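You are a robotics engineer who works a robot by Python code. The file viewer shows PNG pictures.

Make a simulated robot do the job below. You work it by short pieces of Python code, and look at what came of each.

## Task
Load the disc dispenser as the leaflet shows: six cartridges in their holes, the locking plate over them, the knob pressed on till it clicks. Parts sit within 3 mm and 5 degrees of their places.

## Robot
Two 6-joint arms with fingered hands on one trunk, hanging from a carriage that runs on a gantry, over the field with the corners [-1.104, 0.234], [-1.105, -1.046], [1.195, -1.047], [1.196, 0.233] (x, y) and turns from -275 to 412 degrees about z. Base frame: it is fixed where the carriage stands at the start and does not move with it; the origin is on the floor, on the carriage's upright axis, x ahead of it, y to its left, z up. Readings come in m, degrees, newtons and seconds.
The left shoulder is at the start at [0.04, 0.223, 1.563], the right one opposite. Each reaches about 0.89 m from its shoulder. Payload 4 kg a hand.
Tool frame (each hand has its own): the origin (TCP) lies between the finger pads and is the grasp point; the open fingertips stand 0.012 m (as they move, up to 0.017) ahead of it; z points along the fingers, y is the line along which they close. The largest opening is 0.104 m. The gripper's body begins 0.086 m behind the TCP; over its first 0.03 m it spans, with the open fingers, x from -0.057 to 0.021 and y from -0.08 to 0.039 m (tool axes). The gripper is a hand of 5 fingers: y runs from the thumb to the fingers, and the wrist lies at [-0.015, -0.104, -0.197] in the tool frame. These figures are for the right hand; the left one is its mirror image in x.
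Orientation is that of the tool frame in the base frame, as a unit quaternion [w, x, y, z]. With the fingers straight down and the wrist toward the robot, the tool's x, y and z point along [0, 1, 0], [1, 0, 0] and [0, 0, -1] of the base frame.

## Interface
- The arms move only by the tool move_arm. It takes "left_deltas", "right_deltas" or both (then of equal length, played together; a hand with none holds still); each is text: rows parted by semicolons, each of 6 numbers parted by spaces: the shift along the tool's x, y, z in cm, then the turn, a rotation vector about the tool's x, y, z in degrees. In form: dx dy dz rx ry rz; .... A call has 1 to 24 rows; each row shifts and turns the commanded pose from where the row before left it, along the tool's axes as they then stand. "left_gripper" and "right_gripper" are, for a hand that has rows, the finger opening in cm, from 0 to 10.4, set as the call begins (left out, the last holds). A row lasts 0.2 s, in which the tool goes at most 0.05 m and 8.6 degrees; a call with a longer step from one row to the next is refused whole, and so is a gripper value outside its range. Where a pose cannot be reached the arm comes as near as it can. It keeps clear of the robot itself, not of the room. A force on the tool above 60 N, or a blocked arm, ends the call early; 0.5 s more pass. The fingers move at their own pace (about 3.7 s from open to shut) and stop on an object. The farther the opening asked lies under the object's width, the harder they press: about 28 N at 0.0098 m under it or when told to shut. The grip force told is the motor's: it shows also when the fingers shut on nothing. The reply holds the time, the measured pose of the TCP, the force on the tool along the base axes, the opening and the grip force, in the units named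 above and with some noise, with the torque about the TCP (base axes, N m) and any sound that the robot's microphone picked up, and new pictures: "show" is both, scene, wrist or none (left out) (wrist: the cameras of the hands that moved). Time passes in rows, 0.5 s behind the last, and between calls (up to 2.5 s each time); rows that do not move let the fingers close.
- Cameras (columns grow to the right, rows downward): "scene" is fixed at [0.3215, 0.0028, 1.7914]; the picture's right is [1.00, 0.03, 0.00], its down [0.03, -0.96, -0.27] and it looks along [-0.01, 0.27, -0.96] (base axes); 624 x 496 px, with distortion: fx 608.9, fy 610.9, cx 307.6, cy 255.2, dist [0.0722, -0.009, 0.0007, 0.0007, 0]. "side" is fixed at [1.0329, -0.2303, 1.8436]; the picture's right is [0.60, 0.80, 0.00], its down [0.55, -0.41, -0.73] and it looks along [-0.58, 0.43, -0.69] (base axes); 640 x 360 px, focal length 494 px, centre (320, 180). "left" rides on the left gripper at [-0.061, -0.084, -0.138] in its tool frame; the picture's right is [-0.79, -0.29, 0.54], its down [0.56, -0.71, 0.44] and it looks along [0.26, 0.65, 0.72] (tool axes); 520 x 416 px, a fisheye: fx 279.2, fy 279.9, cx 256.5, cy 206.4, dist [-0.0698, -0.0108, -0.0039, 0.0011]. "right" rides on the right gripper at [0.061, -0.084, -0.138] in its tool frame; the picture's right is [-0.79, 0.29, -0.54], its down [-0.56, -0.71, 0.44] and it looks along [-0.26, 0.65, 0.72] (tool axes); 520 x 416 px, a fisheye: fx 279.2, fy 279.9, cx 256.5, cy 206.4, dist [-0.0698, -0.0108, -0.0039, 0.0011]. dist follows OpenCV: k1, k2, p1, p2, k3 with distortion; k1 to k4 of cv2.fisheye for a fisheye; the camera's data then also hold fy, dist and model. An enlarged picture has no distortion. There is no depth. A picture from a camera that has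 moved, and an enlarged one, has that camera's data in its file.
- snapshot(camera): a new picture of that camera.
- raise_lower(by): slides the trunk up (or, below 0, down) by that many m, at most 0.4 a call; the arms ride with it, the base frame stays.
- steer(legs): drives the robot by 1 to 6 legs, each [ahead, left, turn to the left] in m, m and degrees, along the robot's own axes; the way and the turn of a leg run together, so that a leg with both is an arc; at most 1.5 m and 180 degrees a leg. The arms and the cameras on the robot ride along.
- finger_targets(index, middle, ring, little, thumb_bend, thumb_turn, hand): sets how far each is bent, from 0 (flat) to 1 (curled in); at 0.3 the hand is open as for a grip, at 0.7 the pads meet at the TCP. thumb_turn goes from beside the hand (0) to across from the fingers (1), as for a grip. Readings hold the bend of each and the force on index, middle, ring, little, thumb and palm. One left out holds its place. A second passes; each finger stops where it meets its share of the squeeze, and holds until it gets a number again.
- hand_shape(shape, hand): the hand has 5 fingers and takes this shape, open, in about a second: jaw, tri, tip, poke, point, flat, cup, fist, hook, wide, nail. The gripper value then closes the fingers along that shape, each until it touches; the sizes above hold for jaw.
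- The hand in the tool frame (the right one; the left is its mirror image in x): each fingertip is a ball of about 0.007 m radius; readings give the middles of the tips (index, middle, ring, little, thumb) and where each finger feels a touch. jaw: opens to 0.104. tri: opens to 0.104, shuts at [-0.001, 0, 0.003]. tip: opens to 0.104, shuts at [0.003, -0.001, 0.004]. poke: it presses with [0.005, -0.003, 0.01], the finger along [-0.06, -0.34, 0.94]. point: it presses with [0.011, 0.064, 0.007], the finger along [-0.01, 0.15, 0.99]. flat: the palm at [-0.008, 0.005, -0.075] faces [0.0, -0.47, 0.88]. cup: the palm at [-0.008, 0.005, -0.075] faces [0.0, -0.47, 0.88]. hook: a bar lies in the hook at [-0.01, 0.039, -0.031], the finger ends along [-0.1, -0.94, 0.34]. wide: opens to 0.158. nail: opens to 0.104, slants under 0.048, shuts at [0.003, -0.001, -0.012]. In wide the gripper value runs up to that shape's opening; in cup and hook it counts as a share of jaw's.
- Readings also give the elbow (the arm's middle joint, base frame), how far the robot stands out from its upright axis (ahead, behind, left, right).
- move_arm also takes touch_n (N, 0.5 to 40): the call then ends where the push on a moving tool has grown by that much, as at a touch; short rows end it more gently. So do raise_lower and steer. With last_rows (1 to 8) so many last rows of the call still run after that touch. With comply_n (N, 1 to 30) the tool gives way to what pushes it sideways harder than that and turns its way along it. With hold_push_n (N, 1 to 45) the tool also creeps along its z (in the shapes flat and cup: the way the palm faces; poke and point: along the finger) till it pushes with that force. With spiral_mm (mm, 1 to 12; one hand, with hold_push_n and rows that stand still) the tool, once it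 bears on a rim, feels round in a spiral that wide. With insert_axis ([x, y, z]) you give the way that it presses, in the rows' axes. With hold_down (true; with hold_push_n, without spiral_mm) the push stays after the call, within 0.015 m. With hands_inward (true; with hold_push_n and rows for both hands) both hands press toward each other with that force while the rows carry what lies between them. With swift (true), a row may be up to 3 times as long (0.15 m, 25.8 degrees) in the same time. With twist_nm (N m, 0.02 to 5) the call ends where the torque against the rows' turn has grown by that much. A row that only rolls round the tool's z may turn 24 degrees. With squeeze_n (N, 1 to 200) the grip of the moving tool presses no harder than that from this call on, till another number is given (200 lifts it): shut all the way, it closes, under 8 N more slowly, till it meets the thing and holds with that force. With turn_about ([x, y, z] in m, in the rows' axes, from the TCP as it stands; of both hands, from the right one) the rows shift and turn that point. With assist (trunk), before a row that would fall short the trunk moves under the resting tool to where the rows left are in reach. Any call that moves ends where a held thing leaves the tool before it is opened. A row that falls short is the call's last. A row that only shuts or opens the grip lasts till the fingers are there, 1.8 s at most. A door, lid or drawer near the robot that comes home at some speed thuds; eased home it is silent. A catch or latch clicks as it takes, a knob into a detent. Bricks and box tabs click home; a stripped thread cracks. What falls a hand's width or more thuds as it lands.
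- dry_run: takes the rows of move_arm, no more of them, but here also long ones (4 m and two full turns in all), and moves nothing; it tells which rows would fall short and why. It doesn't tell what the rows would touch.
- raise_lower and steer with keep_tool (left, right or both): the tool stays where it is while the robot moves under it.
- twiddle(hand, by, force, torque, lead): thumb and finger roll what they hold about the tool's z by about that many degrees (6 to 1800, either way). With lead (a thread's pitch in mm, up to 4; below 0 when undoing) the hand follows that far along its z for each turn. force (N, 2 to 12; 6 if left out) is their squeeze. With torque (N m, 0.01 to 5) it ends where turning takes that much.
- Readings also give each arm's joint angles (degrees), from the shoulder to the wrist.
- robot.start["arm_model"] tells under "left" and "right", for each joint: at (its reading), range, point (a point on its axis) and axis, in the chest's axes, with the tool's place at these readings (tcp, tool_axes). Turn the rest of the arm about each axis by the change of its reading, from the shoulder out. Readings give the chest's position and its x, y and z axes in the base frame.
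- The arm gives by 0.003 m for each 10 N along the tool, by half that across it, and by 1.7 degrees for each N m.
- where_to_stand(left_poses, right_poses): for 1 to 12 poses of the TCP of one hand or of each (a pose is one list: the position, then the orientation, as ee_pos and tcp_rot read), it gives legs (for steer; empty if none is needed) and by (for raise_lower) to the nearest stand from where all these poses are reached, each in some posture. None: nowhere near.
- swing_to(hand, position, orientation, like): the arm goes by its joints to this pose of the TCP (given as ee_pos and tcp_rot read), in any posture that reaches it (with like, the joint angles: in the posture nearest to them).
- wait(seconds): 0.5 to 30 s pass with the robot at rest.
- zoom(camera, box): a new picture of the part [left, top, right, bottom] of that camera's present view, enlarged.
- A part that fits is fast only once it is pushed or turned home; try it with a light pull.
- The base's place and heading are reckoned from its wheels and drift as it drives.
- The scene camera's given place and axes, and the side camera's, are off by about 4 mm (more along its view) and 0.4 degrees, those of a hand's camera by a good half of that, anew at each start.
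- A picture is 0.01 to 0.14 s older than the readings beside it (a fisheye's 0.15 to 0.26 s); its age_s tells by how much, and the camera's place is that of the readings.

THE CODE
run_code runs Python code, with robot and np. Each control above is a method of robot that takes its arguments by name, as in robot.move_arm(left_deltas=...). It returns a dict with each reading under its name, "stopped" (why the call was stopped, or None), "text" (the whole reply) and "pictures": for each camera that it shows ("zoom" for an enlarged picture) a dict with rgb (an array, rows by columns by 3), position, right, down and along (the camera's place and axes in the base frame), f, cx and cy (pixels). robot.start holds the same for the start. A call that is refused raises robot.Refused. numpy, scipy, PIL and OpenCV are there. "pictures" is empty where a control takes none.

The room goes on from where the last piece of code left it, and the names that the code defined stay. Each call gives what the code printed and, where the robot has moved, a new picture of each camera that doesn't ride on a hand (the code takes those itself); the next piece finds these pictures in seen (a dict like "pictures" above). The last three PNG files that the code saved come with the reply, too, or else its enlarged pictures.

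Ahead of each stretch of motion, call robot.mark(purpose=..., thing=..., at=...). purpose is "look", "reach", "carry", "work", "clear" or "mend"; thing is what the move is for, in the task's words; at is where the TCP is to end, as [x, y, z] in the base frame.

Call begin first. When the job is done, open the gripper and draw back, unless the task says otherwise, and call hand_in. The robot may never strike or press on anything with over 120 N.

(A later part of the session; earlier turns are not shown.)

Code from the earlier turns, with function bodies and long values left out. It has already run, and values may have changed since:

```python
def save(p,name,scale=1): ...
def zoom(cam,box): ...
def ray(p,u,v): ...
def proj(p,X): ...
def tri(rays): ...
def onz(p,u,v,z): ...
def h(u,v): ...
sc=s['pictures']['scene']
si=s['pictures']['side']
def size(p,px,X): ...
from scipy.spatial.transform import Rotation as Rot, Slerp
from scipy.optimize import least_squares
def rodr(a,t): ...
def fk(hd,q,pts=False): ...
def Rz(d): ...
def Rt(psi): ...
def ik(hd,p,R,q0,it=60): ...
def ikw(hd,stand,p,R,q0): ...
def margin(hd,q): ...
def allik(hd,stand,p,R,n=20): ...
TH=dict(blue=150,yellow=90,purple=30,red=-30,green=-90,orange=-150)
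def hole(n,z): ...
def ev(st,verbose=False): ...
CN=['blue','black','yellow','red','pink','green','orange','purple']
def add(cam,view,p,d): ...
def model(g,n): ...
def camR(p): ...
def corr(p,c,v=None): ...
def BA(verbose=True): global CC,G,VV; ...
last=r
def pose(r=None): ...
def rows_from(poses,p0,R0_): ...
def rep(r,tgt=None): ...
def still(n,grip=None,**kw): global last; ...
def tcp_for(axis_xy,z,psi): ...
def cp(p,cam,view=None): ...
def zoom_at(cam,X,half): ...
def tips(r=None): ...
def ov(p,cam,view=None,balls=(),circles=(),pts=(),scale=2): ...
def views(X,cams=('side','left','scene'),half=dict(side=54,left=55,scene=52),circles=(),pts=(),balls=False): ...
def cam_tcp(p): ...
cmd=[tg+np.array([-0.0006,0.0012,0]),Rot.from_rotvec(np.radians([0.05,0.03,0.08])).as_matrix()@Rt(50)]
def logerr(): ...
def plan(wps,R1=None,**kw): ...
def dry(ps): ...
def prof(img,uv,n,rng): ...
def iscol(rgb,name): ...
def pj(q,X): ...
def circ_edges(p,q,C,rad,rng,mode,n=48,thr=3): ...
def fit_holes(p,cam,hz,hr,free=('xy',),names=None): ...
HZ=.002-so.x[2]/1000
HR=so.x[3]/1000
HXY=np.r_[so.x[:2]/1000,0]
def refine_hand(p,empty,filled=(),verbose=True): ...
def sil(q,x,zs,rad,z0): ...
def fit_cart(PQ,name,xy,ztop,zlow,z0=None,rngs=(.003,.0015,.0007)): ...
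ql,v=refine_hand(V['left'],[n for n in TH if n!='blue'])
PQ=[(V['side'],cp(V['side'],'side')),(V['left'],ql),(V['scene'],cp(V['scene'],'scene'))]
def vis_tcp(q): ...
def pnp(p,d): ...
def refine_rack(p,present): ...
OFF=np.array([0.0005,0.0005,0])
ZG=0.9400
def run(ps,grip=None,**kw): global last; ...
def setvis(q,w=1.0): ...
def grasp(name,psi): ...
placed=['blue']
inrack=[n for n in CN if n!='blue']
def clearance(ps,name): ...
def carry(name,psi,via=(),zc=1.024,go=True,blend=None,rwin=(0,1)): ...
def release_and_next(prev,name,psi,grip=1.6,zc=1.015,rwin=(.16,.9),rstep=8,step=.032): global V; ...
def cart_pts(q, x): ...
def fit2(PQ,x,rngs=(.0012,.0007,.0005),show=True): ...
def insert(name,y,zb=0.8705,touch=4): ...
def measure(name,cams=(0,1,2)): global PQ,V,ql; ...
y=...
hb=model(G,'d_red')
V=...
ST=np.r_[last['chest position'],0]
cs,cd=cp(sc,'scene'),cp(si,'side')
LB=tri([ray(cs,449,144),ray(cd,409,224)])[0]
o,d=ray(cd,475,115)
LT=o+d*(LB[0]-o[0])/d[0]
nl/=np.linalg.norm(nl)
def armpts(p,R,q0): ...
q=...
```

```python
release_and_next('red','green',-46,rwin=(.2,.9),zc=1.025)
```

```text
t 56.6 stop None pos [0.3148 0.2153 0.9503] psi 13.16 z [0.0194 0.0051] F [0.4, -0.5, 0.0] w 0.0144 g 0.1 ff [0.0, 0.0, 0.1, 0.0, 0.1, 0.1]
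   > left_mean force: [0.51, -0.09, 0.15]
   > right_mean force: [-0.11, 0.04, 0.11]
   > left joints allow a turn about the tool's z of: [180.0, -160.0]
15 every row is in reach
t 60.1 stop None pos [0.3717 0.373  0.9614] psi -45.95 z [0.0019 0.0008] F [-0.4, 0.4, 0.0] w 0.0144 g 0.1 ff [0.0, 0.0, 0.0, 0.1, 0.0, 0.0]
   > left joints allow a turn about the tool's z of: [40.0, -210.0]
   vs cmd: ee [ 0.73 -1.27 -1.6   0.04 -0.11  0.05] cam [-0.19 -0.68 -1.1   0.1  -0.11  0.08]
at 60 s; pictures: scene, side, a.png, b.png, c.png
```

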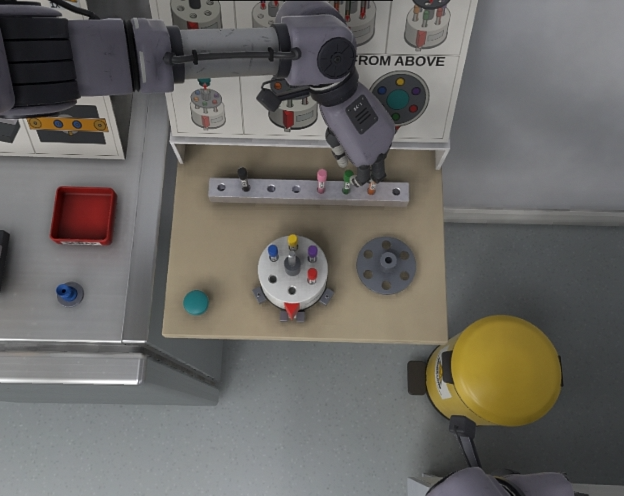

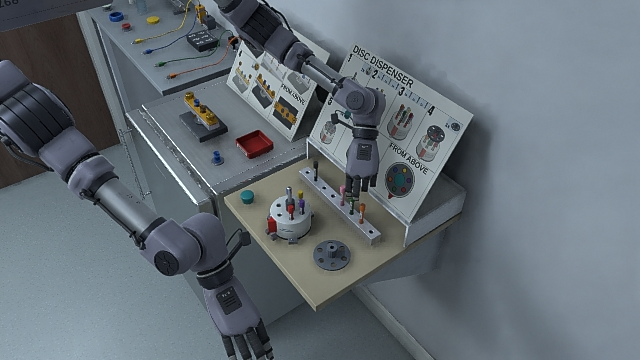

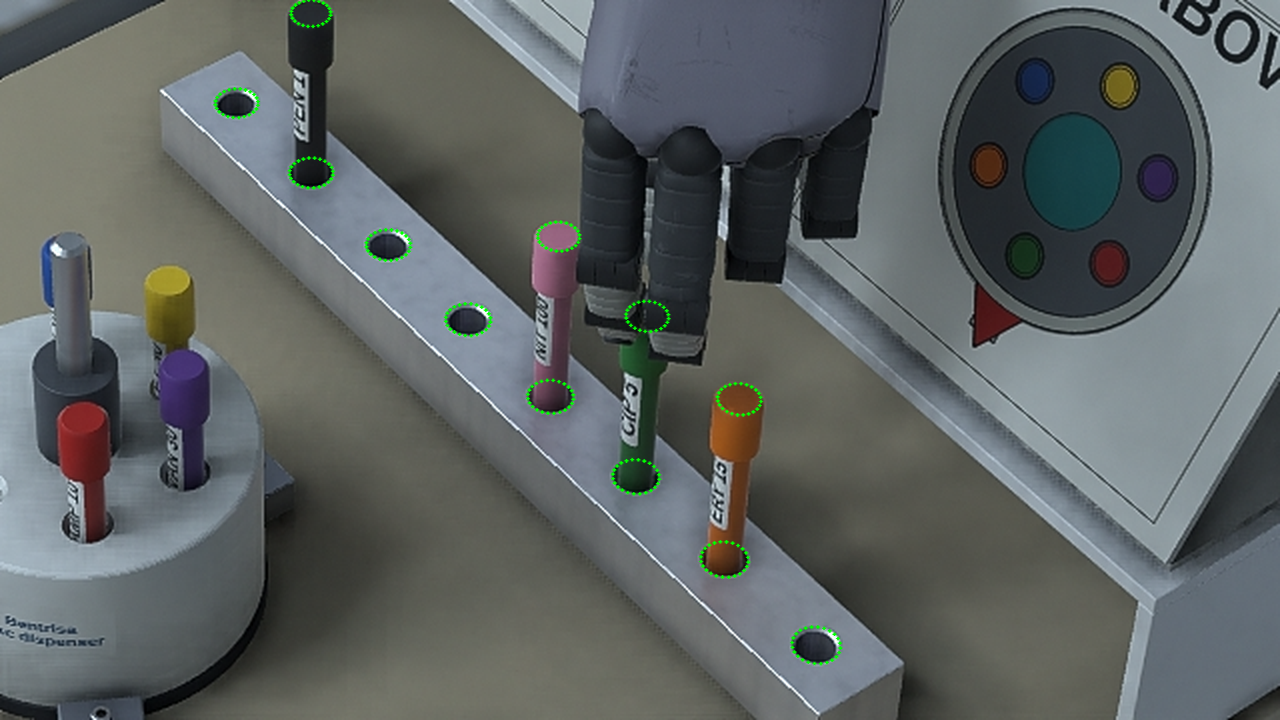

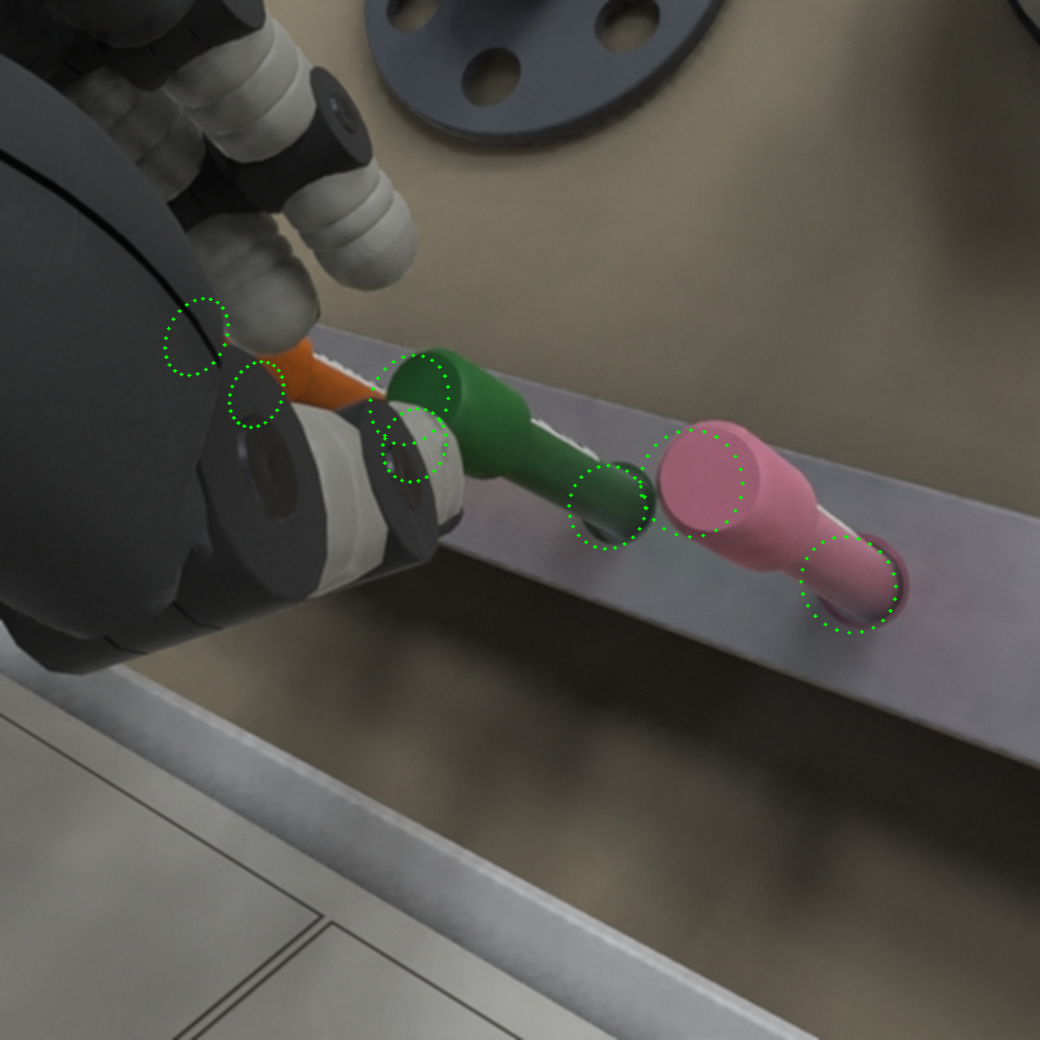

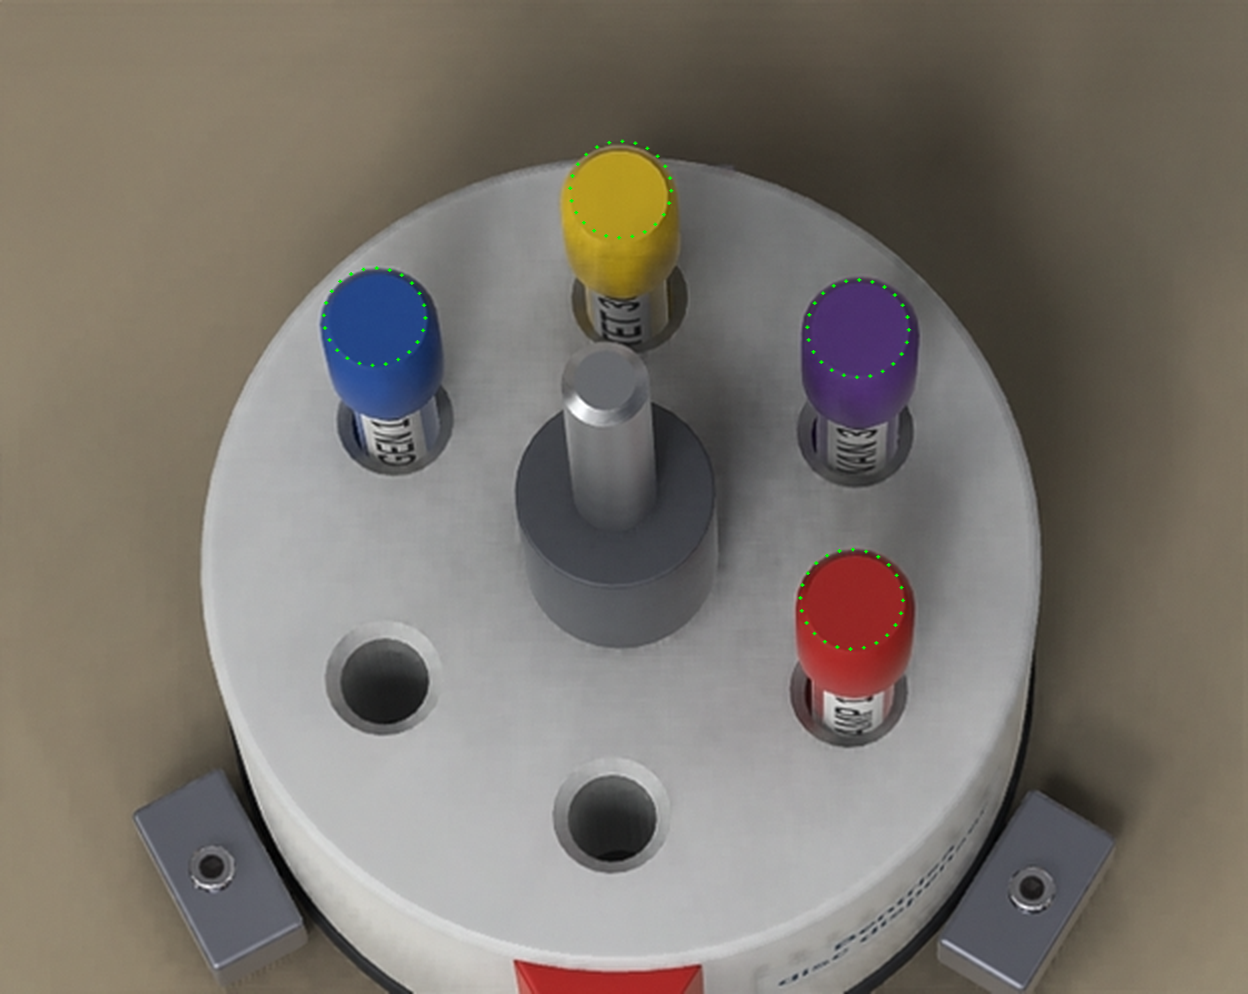

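```python
q=pnp(V['left'],dict(green=(424,394),pink=(710,481),h_green=(618,503),h_pink=(862,581),p_yellow=(491,76),p_blue=(627,24)))
setvis(q)
if grasp('green',-46) and last['left_grip_force']>4 and last['left_width']>0.001:
    if carry('green',-46,via=[np.array([0.322,0.212,1.066])],zc=1.066,blend=[.06,.03,.015]): y=measure('green')
```

```text
pnp [-2.5629  0.3225  0.9557 -1.6029  3.0101 -0.7047] res 1.4870072071473337
vis-cmd [ 2.1697  0.6657 -0.7247] [0.1275 0.0868 0.0817] vis-ee [1.4385 1.9326 0.8753]
t 61.5 stop None pos [0.3693 0.3732 0.939 ] psi -45.95 z [0.003  0.0034] F [0.0, -0.1, 0.2] w 0.0144 g 0.1 ff [0.1, 0.0, 0.1, 0.0, 0.0, 0.0]
   > left joints allow a turn about the tool's z of: [30.0, -200.0]
   vs cmd: ee [-1.67 -1.07 -1.    0.19 -0.17  0.05] cam [-1.39 -3.88 -2.3   0.16 -0.09  0.14]
t 62.8 stop None pos [0.3684 0.3724 0.9382] psi -45.95 z [0.003  0.0034] F [-0.2, 0.6, -0.3] w 0.0051 g 8.1 ff [3.7, 4.9, 0.0, 0.0, 7.5, 0.1]
   > left_mean force: [0.15, 0.05, 0.19]
   > left_touch: [[-0.0022, 0.0061, 0.0045], [0.0073, 0.0063, 0.0041], -, -, [0.0008, -0.0063, 0.0029]]
   > right_mean force: [-0.06, -0.04, 0.15]
   > left joints allow a turn about the tool's z of: [30.0, -200.0]
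[[-0.0056, 0.008, 0.0042], [0.0098, 0.0098, 0.0041], [0.0265, -0.007, -0.0607], [0.0431, -0.0091, -0.0663], [-0.0003, -0.011, 0.0031]]
16 [(11, 'body'), (16, 'collar'), (19, 'post'), (19, 'red*')] every row is in reach
t 66.5 stop None pos [0.2883 0.1996 1.0057] psi -45.95 z [0.0004 0.0045] F [0.4, 0.6, 0.2] w 0.0048 g 8.0 ff [3.4, 4.9, 0.1, 0.0, 7.3, 0.0]
   > left_touch: [[-0.002, 0.007, 0.004], [0.0074, 0.0059, 0.0037], -, -, [0.0008, -0.0057, 0.0027]]
   > left joints allow a turn about the tool's z of: [80.0, -110.0]
   vs cmd: ee [-2.26 -1.77 -3.3   0.26 -0.02  0.05] cam [-2.88 -2.38 -2.9   0.22  0.02  0.07]
hand cam refine [-1.1386  0.5489 -1.4355 -0.3917 -0.5407 -0.4353] 64 med 0.03088755750688663
vis-cmd [-2.9456 -0.3636 -1.5667] vis-ee [-0.6863  1.4091  1.7333]
green axis at z 0.926 [0.2891 0.2034] tilt deg [-0.3511 -0.8856] n [(27, 10), (52, 0), (0, 0)] med mm 0.102 sd mm [0.8907 0.2507]
tip [0.2889 0.2032 0.923 ] tilt [ 0.1035 -0.5927] shape [0.0179 0.0015 0.0858] n [155, 138, 29] med 0.121 sd [0.0372 0.0408 0.0698] [0.0761 0.0639]
tip off mm [-2.3407  1.8598]
at 67 s; pictures: scene, side, a.png, b.png, c.png
```

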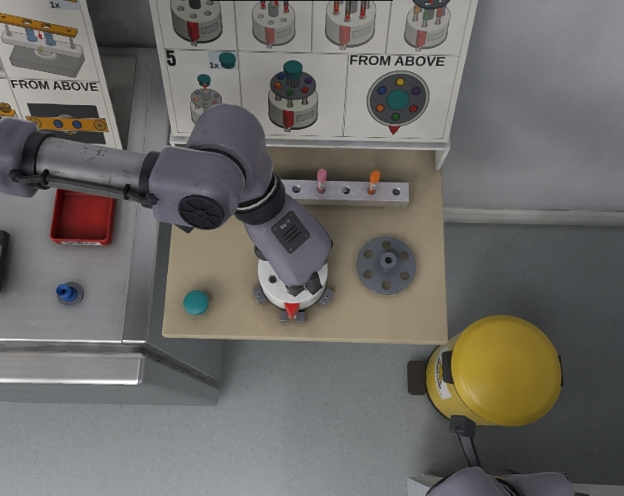

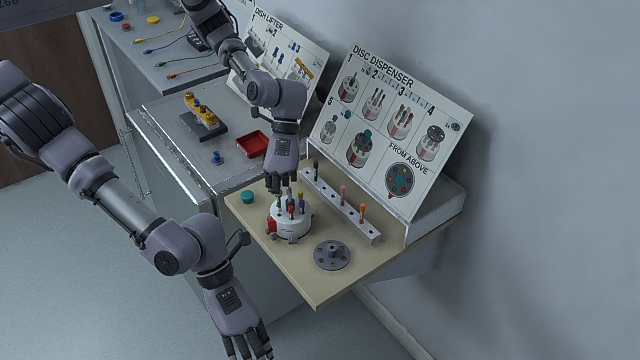

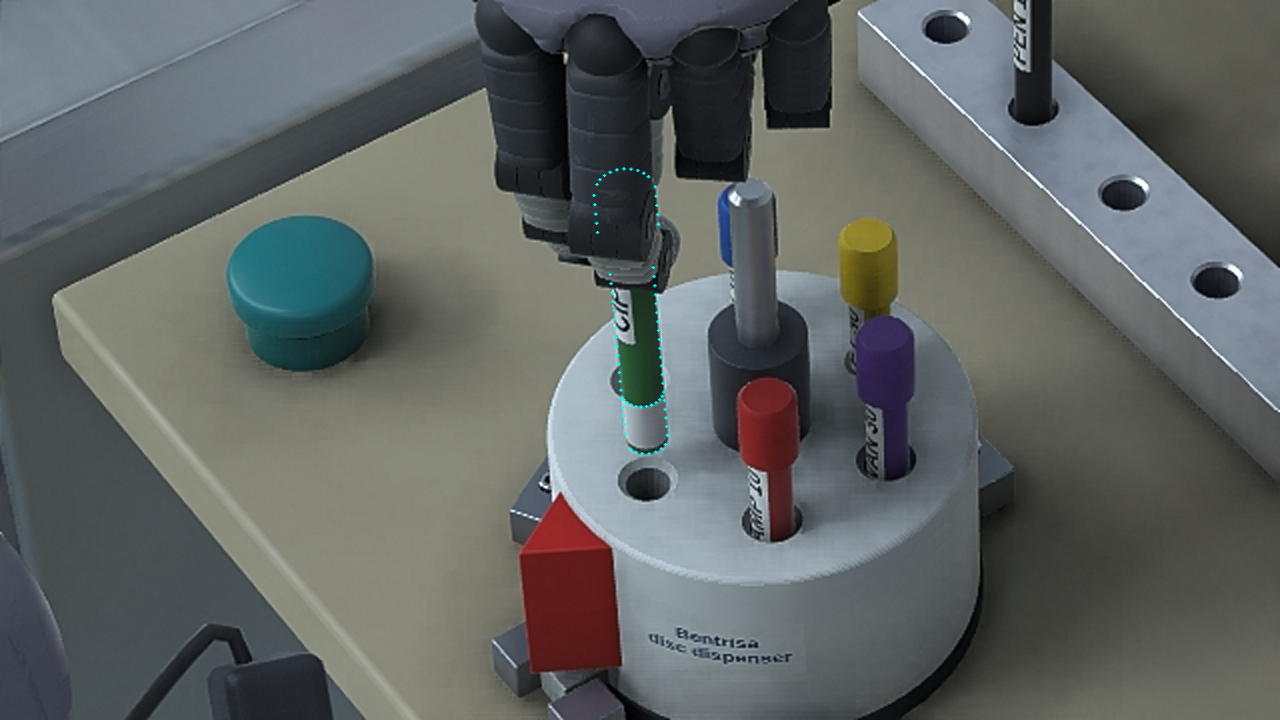

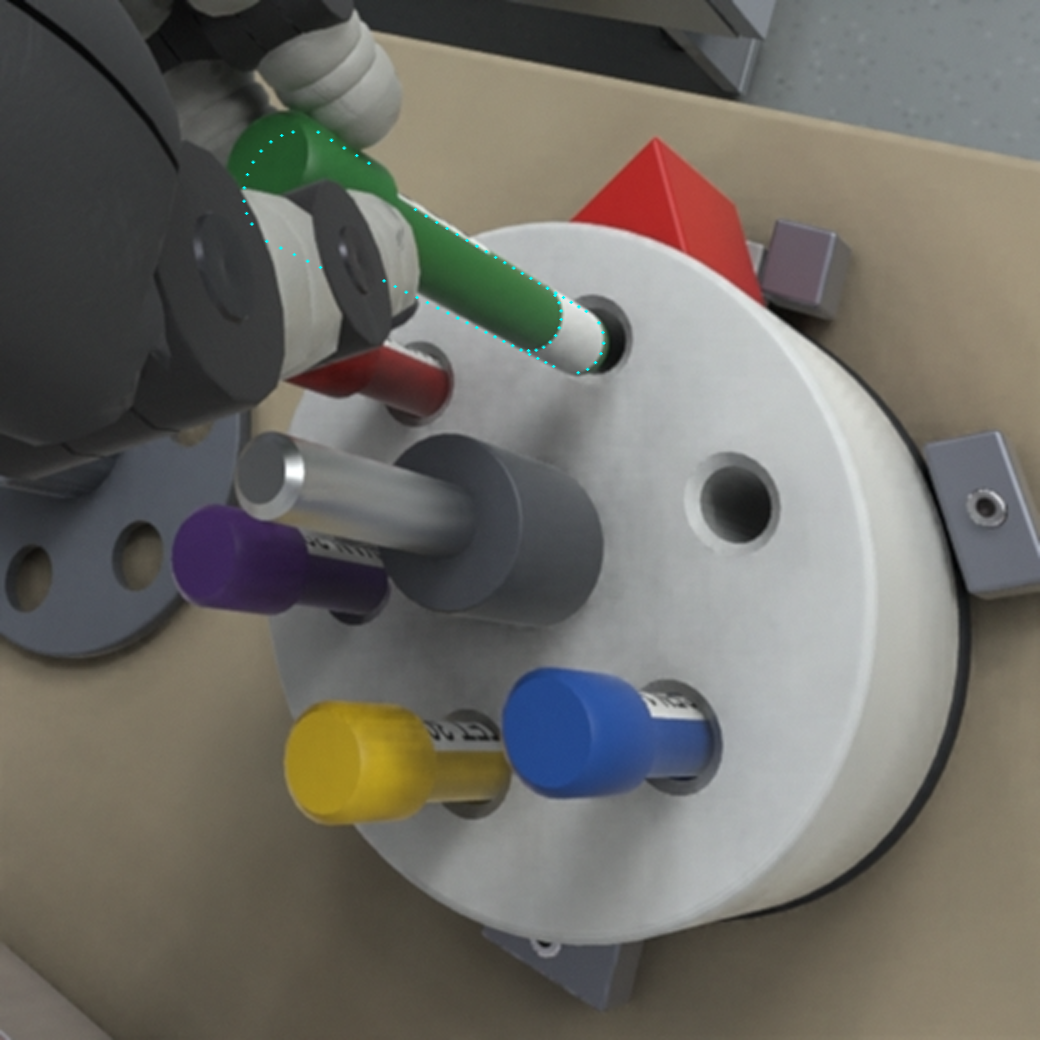

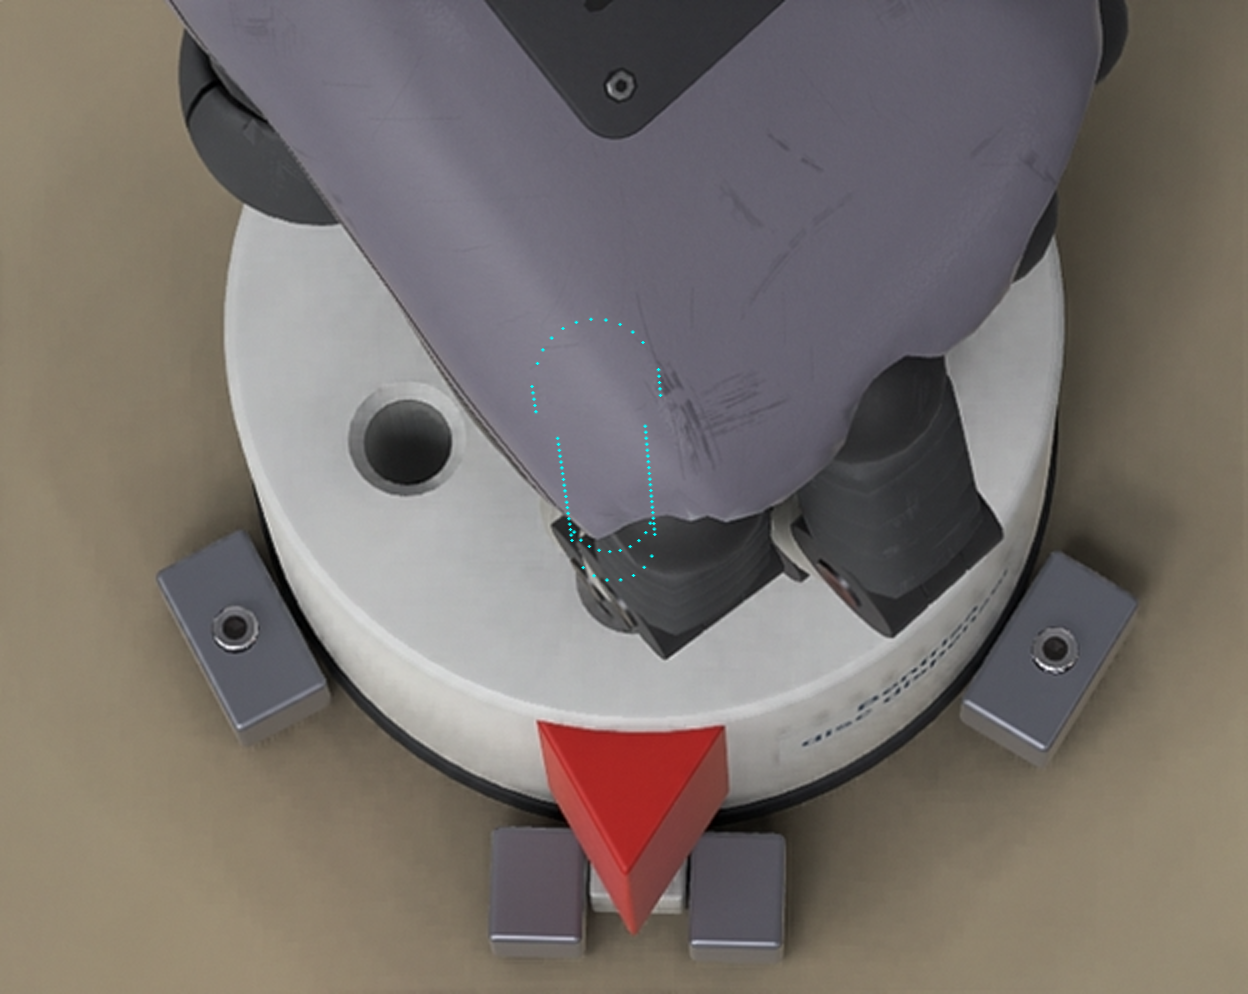

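```python
def refine_hand(p,empty,verbose=True,v=None):
    v=np.zeros(6) if v is None else v
    for rng in (8,4,2.5,2):
        q=corr(p,CC['left'],v)
        E=[circ_edges(p,q,model(G,'d_'+n)+HXY-[0,0,HZ],HR,rng,'dark',thr=6) for n in empty]
        E+=[circ_edges(p,q,model(G,'collar'),.012,rng,'dark',thr=12)]
        if rng<8:
            E+=[circ_edges(p,q,model(G,'d_'+n)+HXY,.007,rng,'dark',thr=6) for n in TH if n not in empty]
            E+=[circ_edges(p,q,model(G,'post'),.0035,rng,'any',thr=10)]
        X,uv,N=[np.concatenate(a) for a in zip(*E)]
        so=least_squares(lambda x:np.r_[((pj(corr(p,CC['left'],x),X)-uv)*N).sum(1),np.tile(np.r_[x[:3]/.008,x[3:]/.012],16)],v,loss='soft_l1' if rng>4 else 'cauchy',f_scale=.5,x_scale=.001);v=so.x
    if verbose: print('hand cam refine',v*1000,len(X),'med',np.median(np.abs(so.fun[:len(X)])))
    return corr(p,CC['left'],v),v
ql,v=refine_hand(V['left'],['orange']);PQ[1]=(V['left'],ql)
pv,Rv=vis_tcp(ql);print(pv)
qs_=PQ[0][1]
for a,b in (((643.5,391),(530,319)),((646,439),(577,343))): print(tri([ray(qs_,*h(*a)),ray(ql,*h(*b))]))
print('top',onz(ql,*h(269,159),1.0105))
t0=onz(ql,*h(269,159),1.0105);b0=tri([ray(qs_,*h(646,439)),ray(ql,*h(577,343))])[0]
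BSD=.0002
y=fit2(PQ[:2],np.r_[b0,(t0-b0)[:2]/.086],rngs=(.001,.0007,.0005))
print((y[:2]-model(G,'d_green')[:2])*1000)
```

```text
hand cam refine [-1.5165  1.2426 -0.3535  0.4034  1.7942 -1.5053] 230 med 0.2528155137272663
[0.2882 0.2012 1.0064]
(array([0.2889, 0.2035, 0.9405]), [2.9836588307790752e-05, 2.9836588307620654e-05])
(array([0.2885, 0.2034, 0.9236]), [5.890597886475873e-05, 5.890597886464211e-05])
top [0.2911 0.2008 1.0105]
tip [0.2882 0.2036 0.9244] tilt [ 2.2404 -1.7428] shape [0.0163 0.0015 0.0858] n [150, 150] med 0.102 sd [0.0375 0.0301 0.0565] [0.0561 0.0448]
[-3.0813  2.2425]
at 67 s; pictures: a.png, b.png
```

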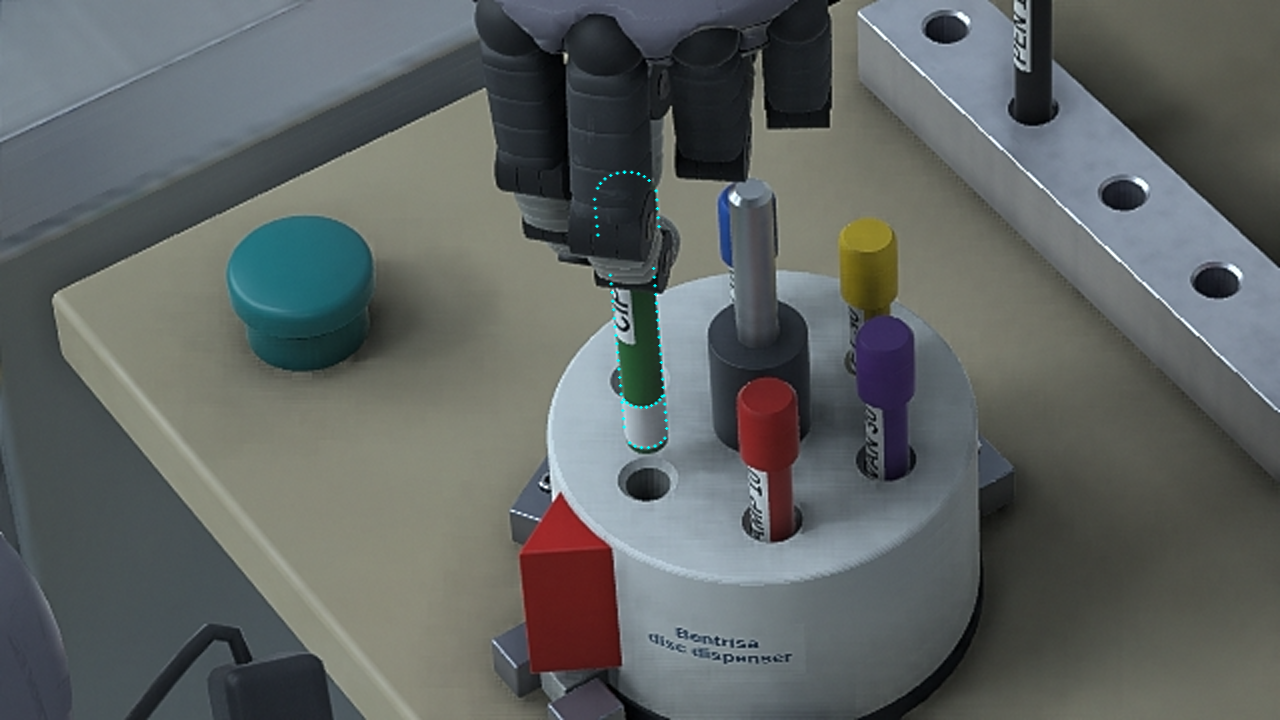

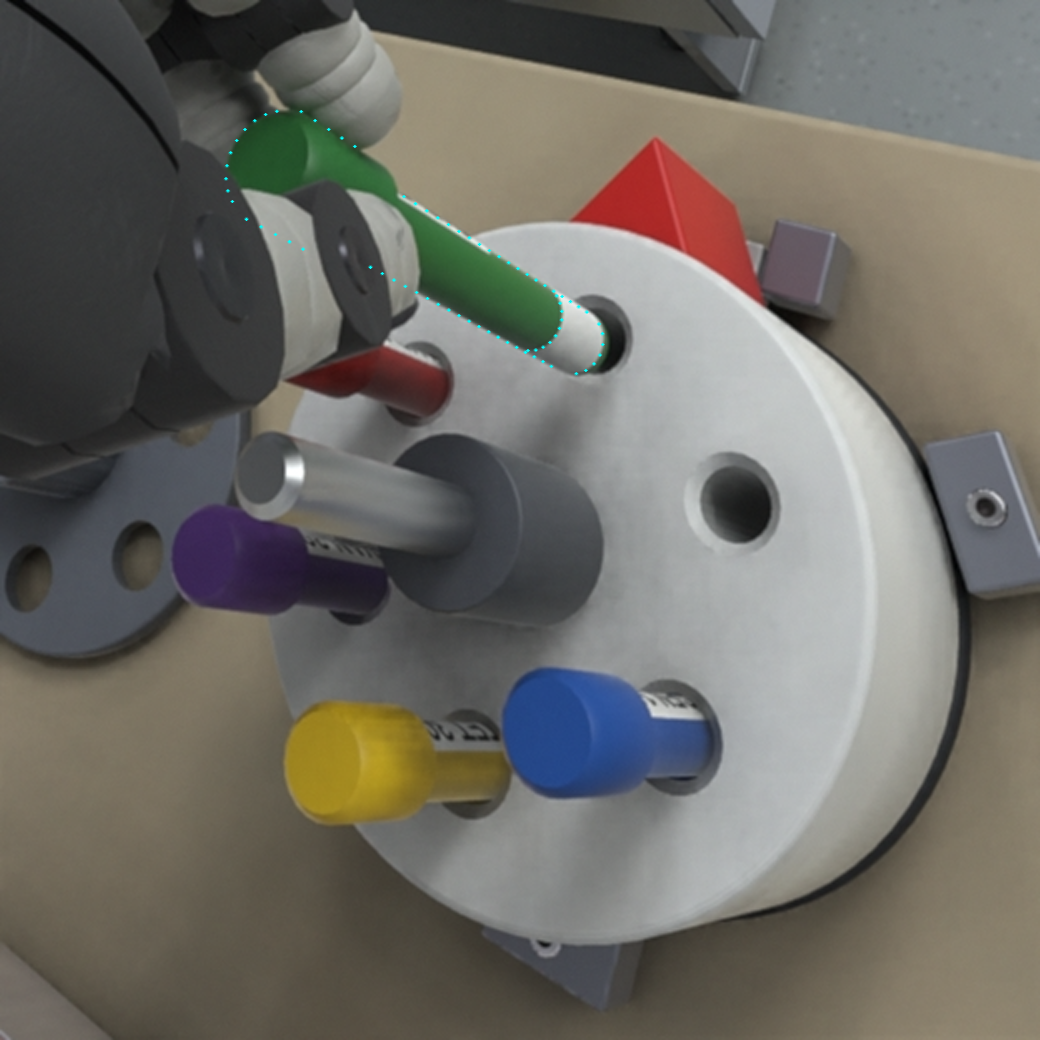

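```python
y[:2]=[0.2884,0.2035];y[3:5]=np.radians([1.6,-1.4])
insert('green',y)
hb=model(G,'d_green')
V=views(np.r_[hb[:2],0.955],cams=('side','left'),half=dict(side=60,left=85,scene=52),circles=[(np.r_[hb[:2],.957],.006)])
for psi in (115,120,125,130):
    for n,z in (('orange',.94),('orange',1.066),('d_orange',1.066),('d_orange',1.05),('d_orange',1.01),('d_orange',.954)):
        q_,e=ikw('left',ST,tcp_for(model(G,n),z,psi),Rt(psi),[-10,0,0,90,-40,-90,110]);print(psi,n,z,np.round(q_),round(e,4))
```

```text
shift mm [  0.5973  -0.1178 -53.8859]
t 69.8 stop None pos [0.2887 0.1985 0.9534] psi -45.96 z [ 0.032  -0.0259] F [-0.2, 0.4, -0.2] w 0.0048 g 7.7 ff [3.5, 4.9, 0.0, 0.0, 7.4, 0.0]
   > left_touch: [[-0.0015, 0.0065, 0.0041], [0.007, 0.0061, 0.0041], -, -, [0.0002, -0.0064, 0.0029]]
   > left joints allow a turn about the tool's z of: [100.0, -210.0]
   vs cmd: ee [-2.46 -2.75 -1.71 -0.08 -0.24  0.05] cam [-3.9  -1.67 -1.71  0.1  -0.24  0.13]
[[-0.0056, 0.008, 0.0042], [0.0098, 0.0098, 0.0041], [0.0269, -0.0041, -0.0651], [0.0433, -0.0079, -0.0714], [-0.0003, -0.011, 0.0031]] [0.04, -0.02, 0.02]
115 orange 0.94 [ 28.   9.   0.  33. -27. -77. 120.] 0.0001
115 orange 1.066 [  21.   12.    0.   69.  -24. -102.  107.] 0.0001
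115 d_orange 1.066 [  -5.  -11.    0.  102.  -47. -109.  105.] 0.0
115 d_orange 1.05 [  -6.  -10.    0.   99.  -45. -107.  107.] 0.0
115 d_orange 1.01 [  -6.   -9.    0.   92.  -43. -101.  112.] 0.0001
115 d_orange 0.954 [ -5.  -8.   0.  81. -41. -94. 119.] 0.0
120 orange 0.94 [ 31.   9.   0.  27. -26. -77. 124.] 0.0
120 orange 1.066 [  22.   12.    0.   66.  -23. -104.  111.] 0.0001
120 d_orange 1.066 [  -4.  -10.    0.  101.  -45. -112.  109.] 0.0
120 d_orange 1.05 [  -4.  -10.    0.   98.  -44. -110.  111.] 0.0
120 d_orange 1.01 [  -5.   -9.    0.   91.  -41. -105.  116.] 0.0001
120 d_orange 0.954 [ -4.  -8.   0.  80. -39. -97. 123.] 0.0
125 orange 0.94 [ 36.   9.   0.  20. -25. -77. 129.] 0.0002
125 orange 1.066 [  24.   12.    0.   64.  -22. -106.  115.] 0.0002
125 d_orange 1.066 [  -3.   -9.    0.  100.  -43. -115.  114.] 0.0004
125 d_orange 1.05 [  -3.   -9.    0.   97.  -42. -113.  116.] 0.0
125 d_orange 1.01 [  -3.   -8.    0.   90.  -39. -108.  121.] 0.0
125 d_orange 0.954 [  -2.   -7.    0.   79.  -37. -100.  127.] 0.0
130 orange 0.94 [ 43.   9.   0.   6. -25. -72. 135.] 0.0014
130 orange 1.066 [  26.   12.    0.   61.  -21. -108.  120.] 0.0
130 d_orange 1.066 [  -1.   -8.    0.   99.  -41. -115.  119.] 0.0169
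130 d_orange 1.05 [  -2.   -8.    0.   96.  -40. -115.  121.] 0.0055
130 d_orange 1.01 [  -2.   -8.    0.   89.  -37. -111.  125.] 0.0
130 d_orange 0.954 [  -1.   -7.    0.   78.  -34. -102.  132.] 0.0
at 70 s; pictures: scene, side, a.png, b.png
```

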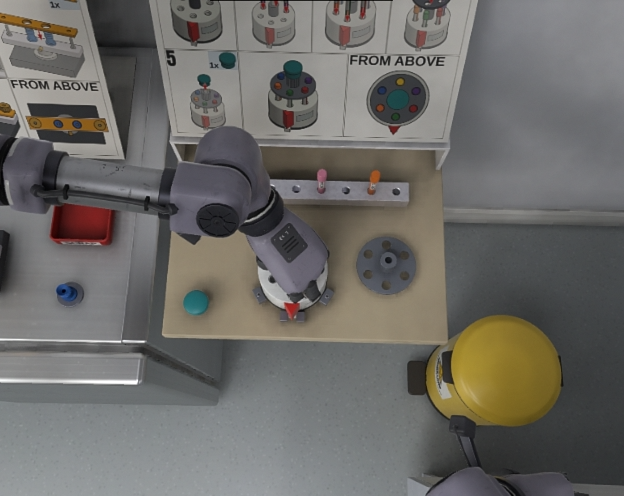

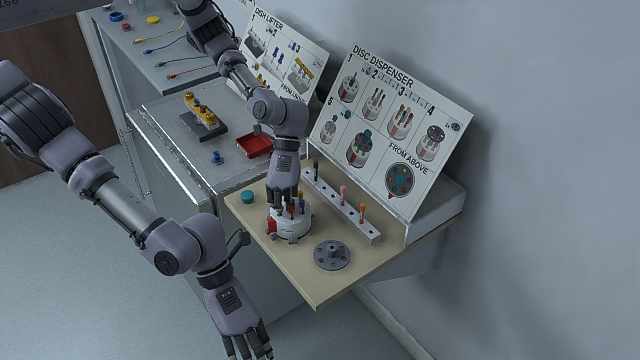

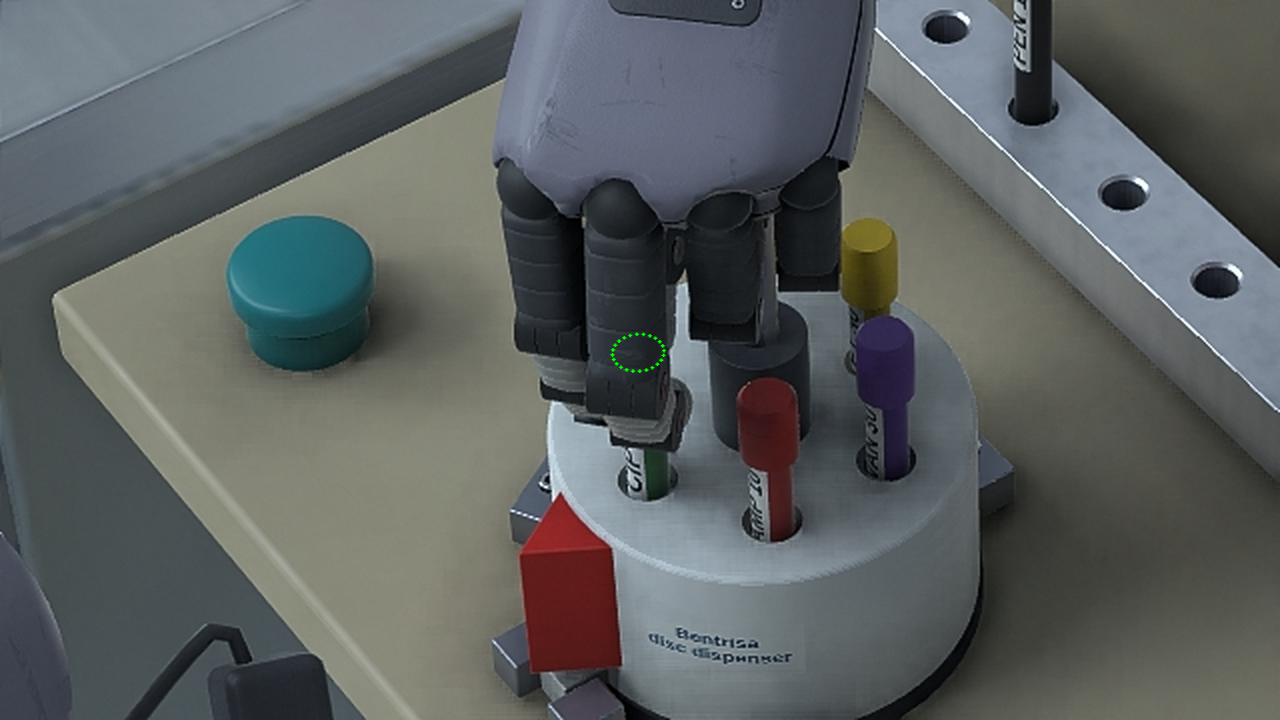

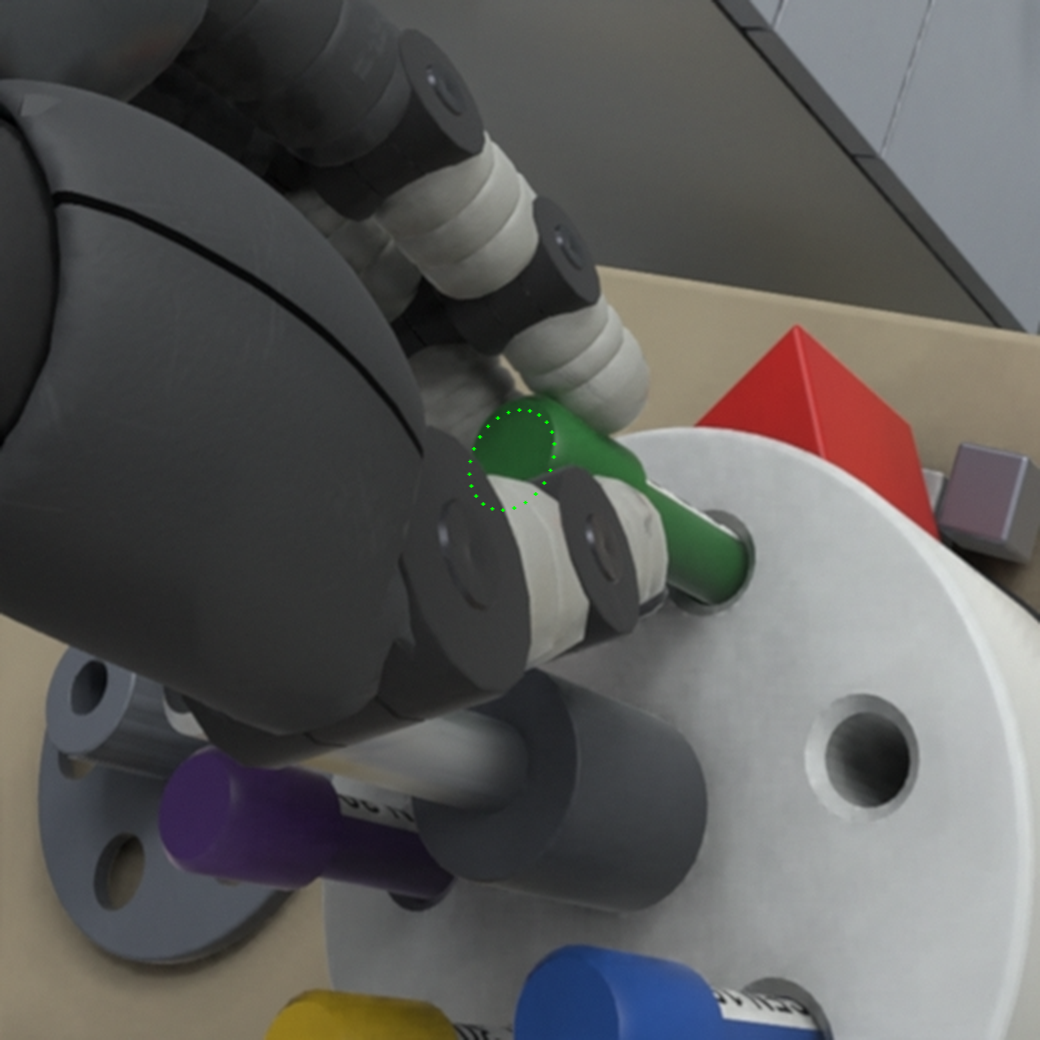

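```python
robot.mark(purpose='clear',thing='green cartridge',at=[float(v) for v in cmd[0]+[0,0,.03]])
still(1,grip=1.6);placed.append('green');inrack.remove('green')
psi=122;c=model(G,'orange');p0=cmd[0].copy();Ra=cmd[1].copy()
pp=[(p0+[0,0,.006],Ra),(p0+[0,0,.02],Ra)]
for st_ in np.arange(.02,.01,-.0003):
    rest=plan([np.r_[p0[:2],1.025],tcp_for(c,1.015,psi),tcp_for(c,0.963,psi)],Ra,start=pp[-1],blend=.03,step=st_)
    if len(rest)>=22: break
pp+=rest;n=len(pp);w=np.ones(n);w[0]=0;w[1]=.3;w[2]=.8;w[-1]=.25;w[-2]=.7;T=np.cumsum(w)/w.sum()
rv=Rot.from_matrix(Ra.T@Rt(psi)).as_rotvec();print(n,np.degrees(rv),np.degrees(np.linalg.norm(rv))/w.sum())
ps=[(p,Ra@Rot.from_rotvec(rv*t).as_matrix()) for (p,_),t in zip(pp,T)]
d=dry(ps);print(d)
if last['left_width']>.010 and max(last['left_finger forces'])<.8 and d.startswith('every row'):
    robot.mark(purpose='reach',thing='orange cartridge',at=[float(v) for v in tcp_for(c,ZG,psi)])
    run(ps)
    V=views(np.r_[c[:2],0.925],half=dict(side=70,left=85,scene=52),circles=[(model(G,n),.006) for n in inrack]+[(model(G,'h_'+n),.0068) for n in CN])
    sb=zoom('side',[240,178,347,238]);save(ov(sb,'side',circles=[(np.r_[model(G,'d_'+n)[:2],.957],.006) for n in placed]),'c.png')
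```

```text
t 71.3 stop None pos [0.2886 0.1985 0.9534] psi -45.96 z [ 0.032  -0.0259] F [-0.3, -0.1, -0.6] w 0.0163 g 0.1 ff [0.0, 0.0, 0.0, 0.1, 0.0, 0.0]
   > left_mean force: [0.13, 0.07, -0.23]
   > right_mean force: [0.07, -0.12, 0.06]
   > left joints allow a turn about the tool's z of: [100.0, -210.0]
24 [   0.5876    3.0762 -167.9729] 7.981095960925008
every row is in reach
left fingertips at the last pose, as now bent (base frame): [[0.407, 0.39, 0.957], [0.392, 0.381, 0.957], [0.391, 0.353, 1.018], [0.378, 0.342, 1.025], [0.418, 0.359, 0.958]]
t 76.6 stop None pos [0.41   0.3733 0.9608] psi 122.30 z [0.0052 0.0036] F [0.3, -0.9, -0.1] w 0.0164 g 0.1 ff [0.0, 0.0, 0.0, 0.0, 0.0, 0.0]
   > left joints allow a turn about the tool's z of: [190.0, -10.0]
   vs cmd: ee [-2.36 -0.77 -2.2   0.21 -0.3   0.3 ] cam [-3.57 -0.04 -2.2   0.2  -0.45  0.37]
at 77 s; pictures: scene, side, a.png, b.png, c.png
```

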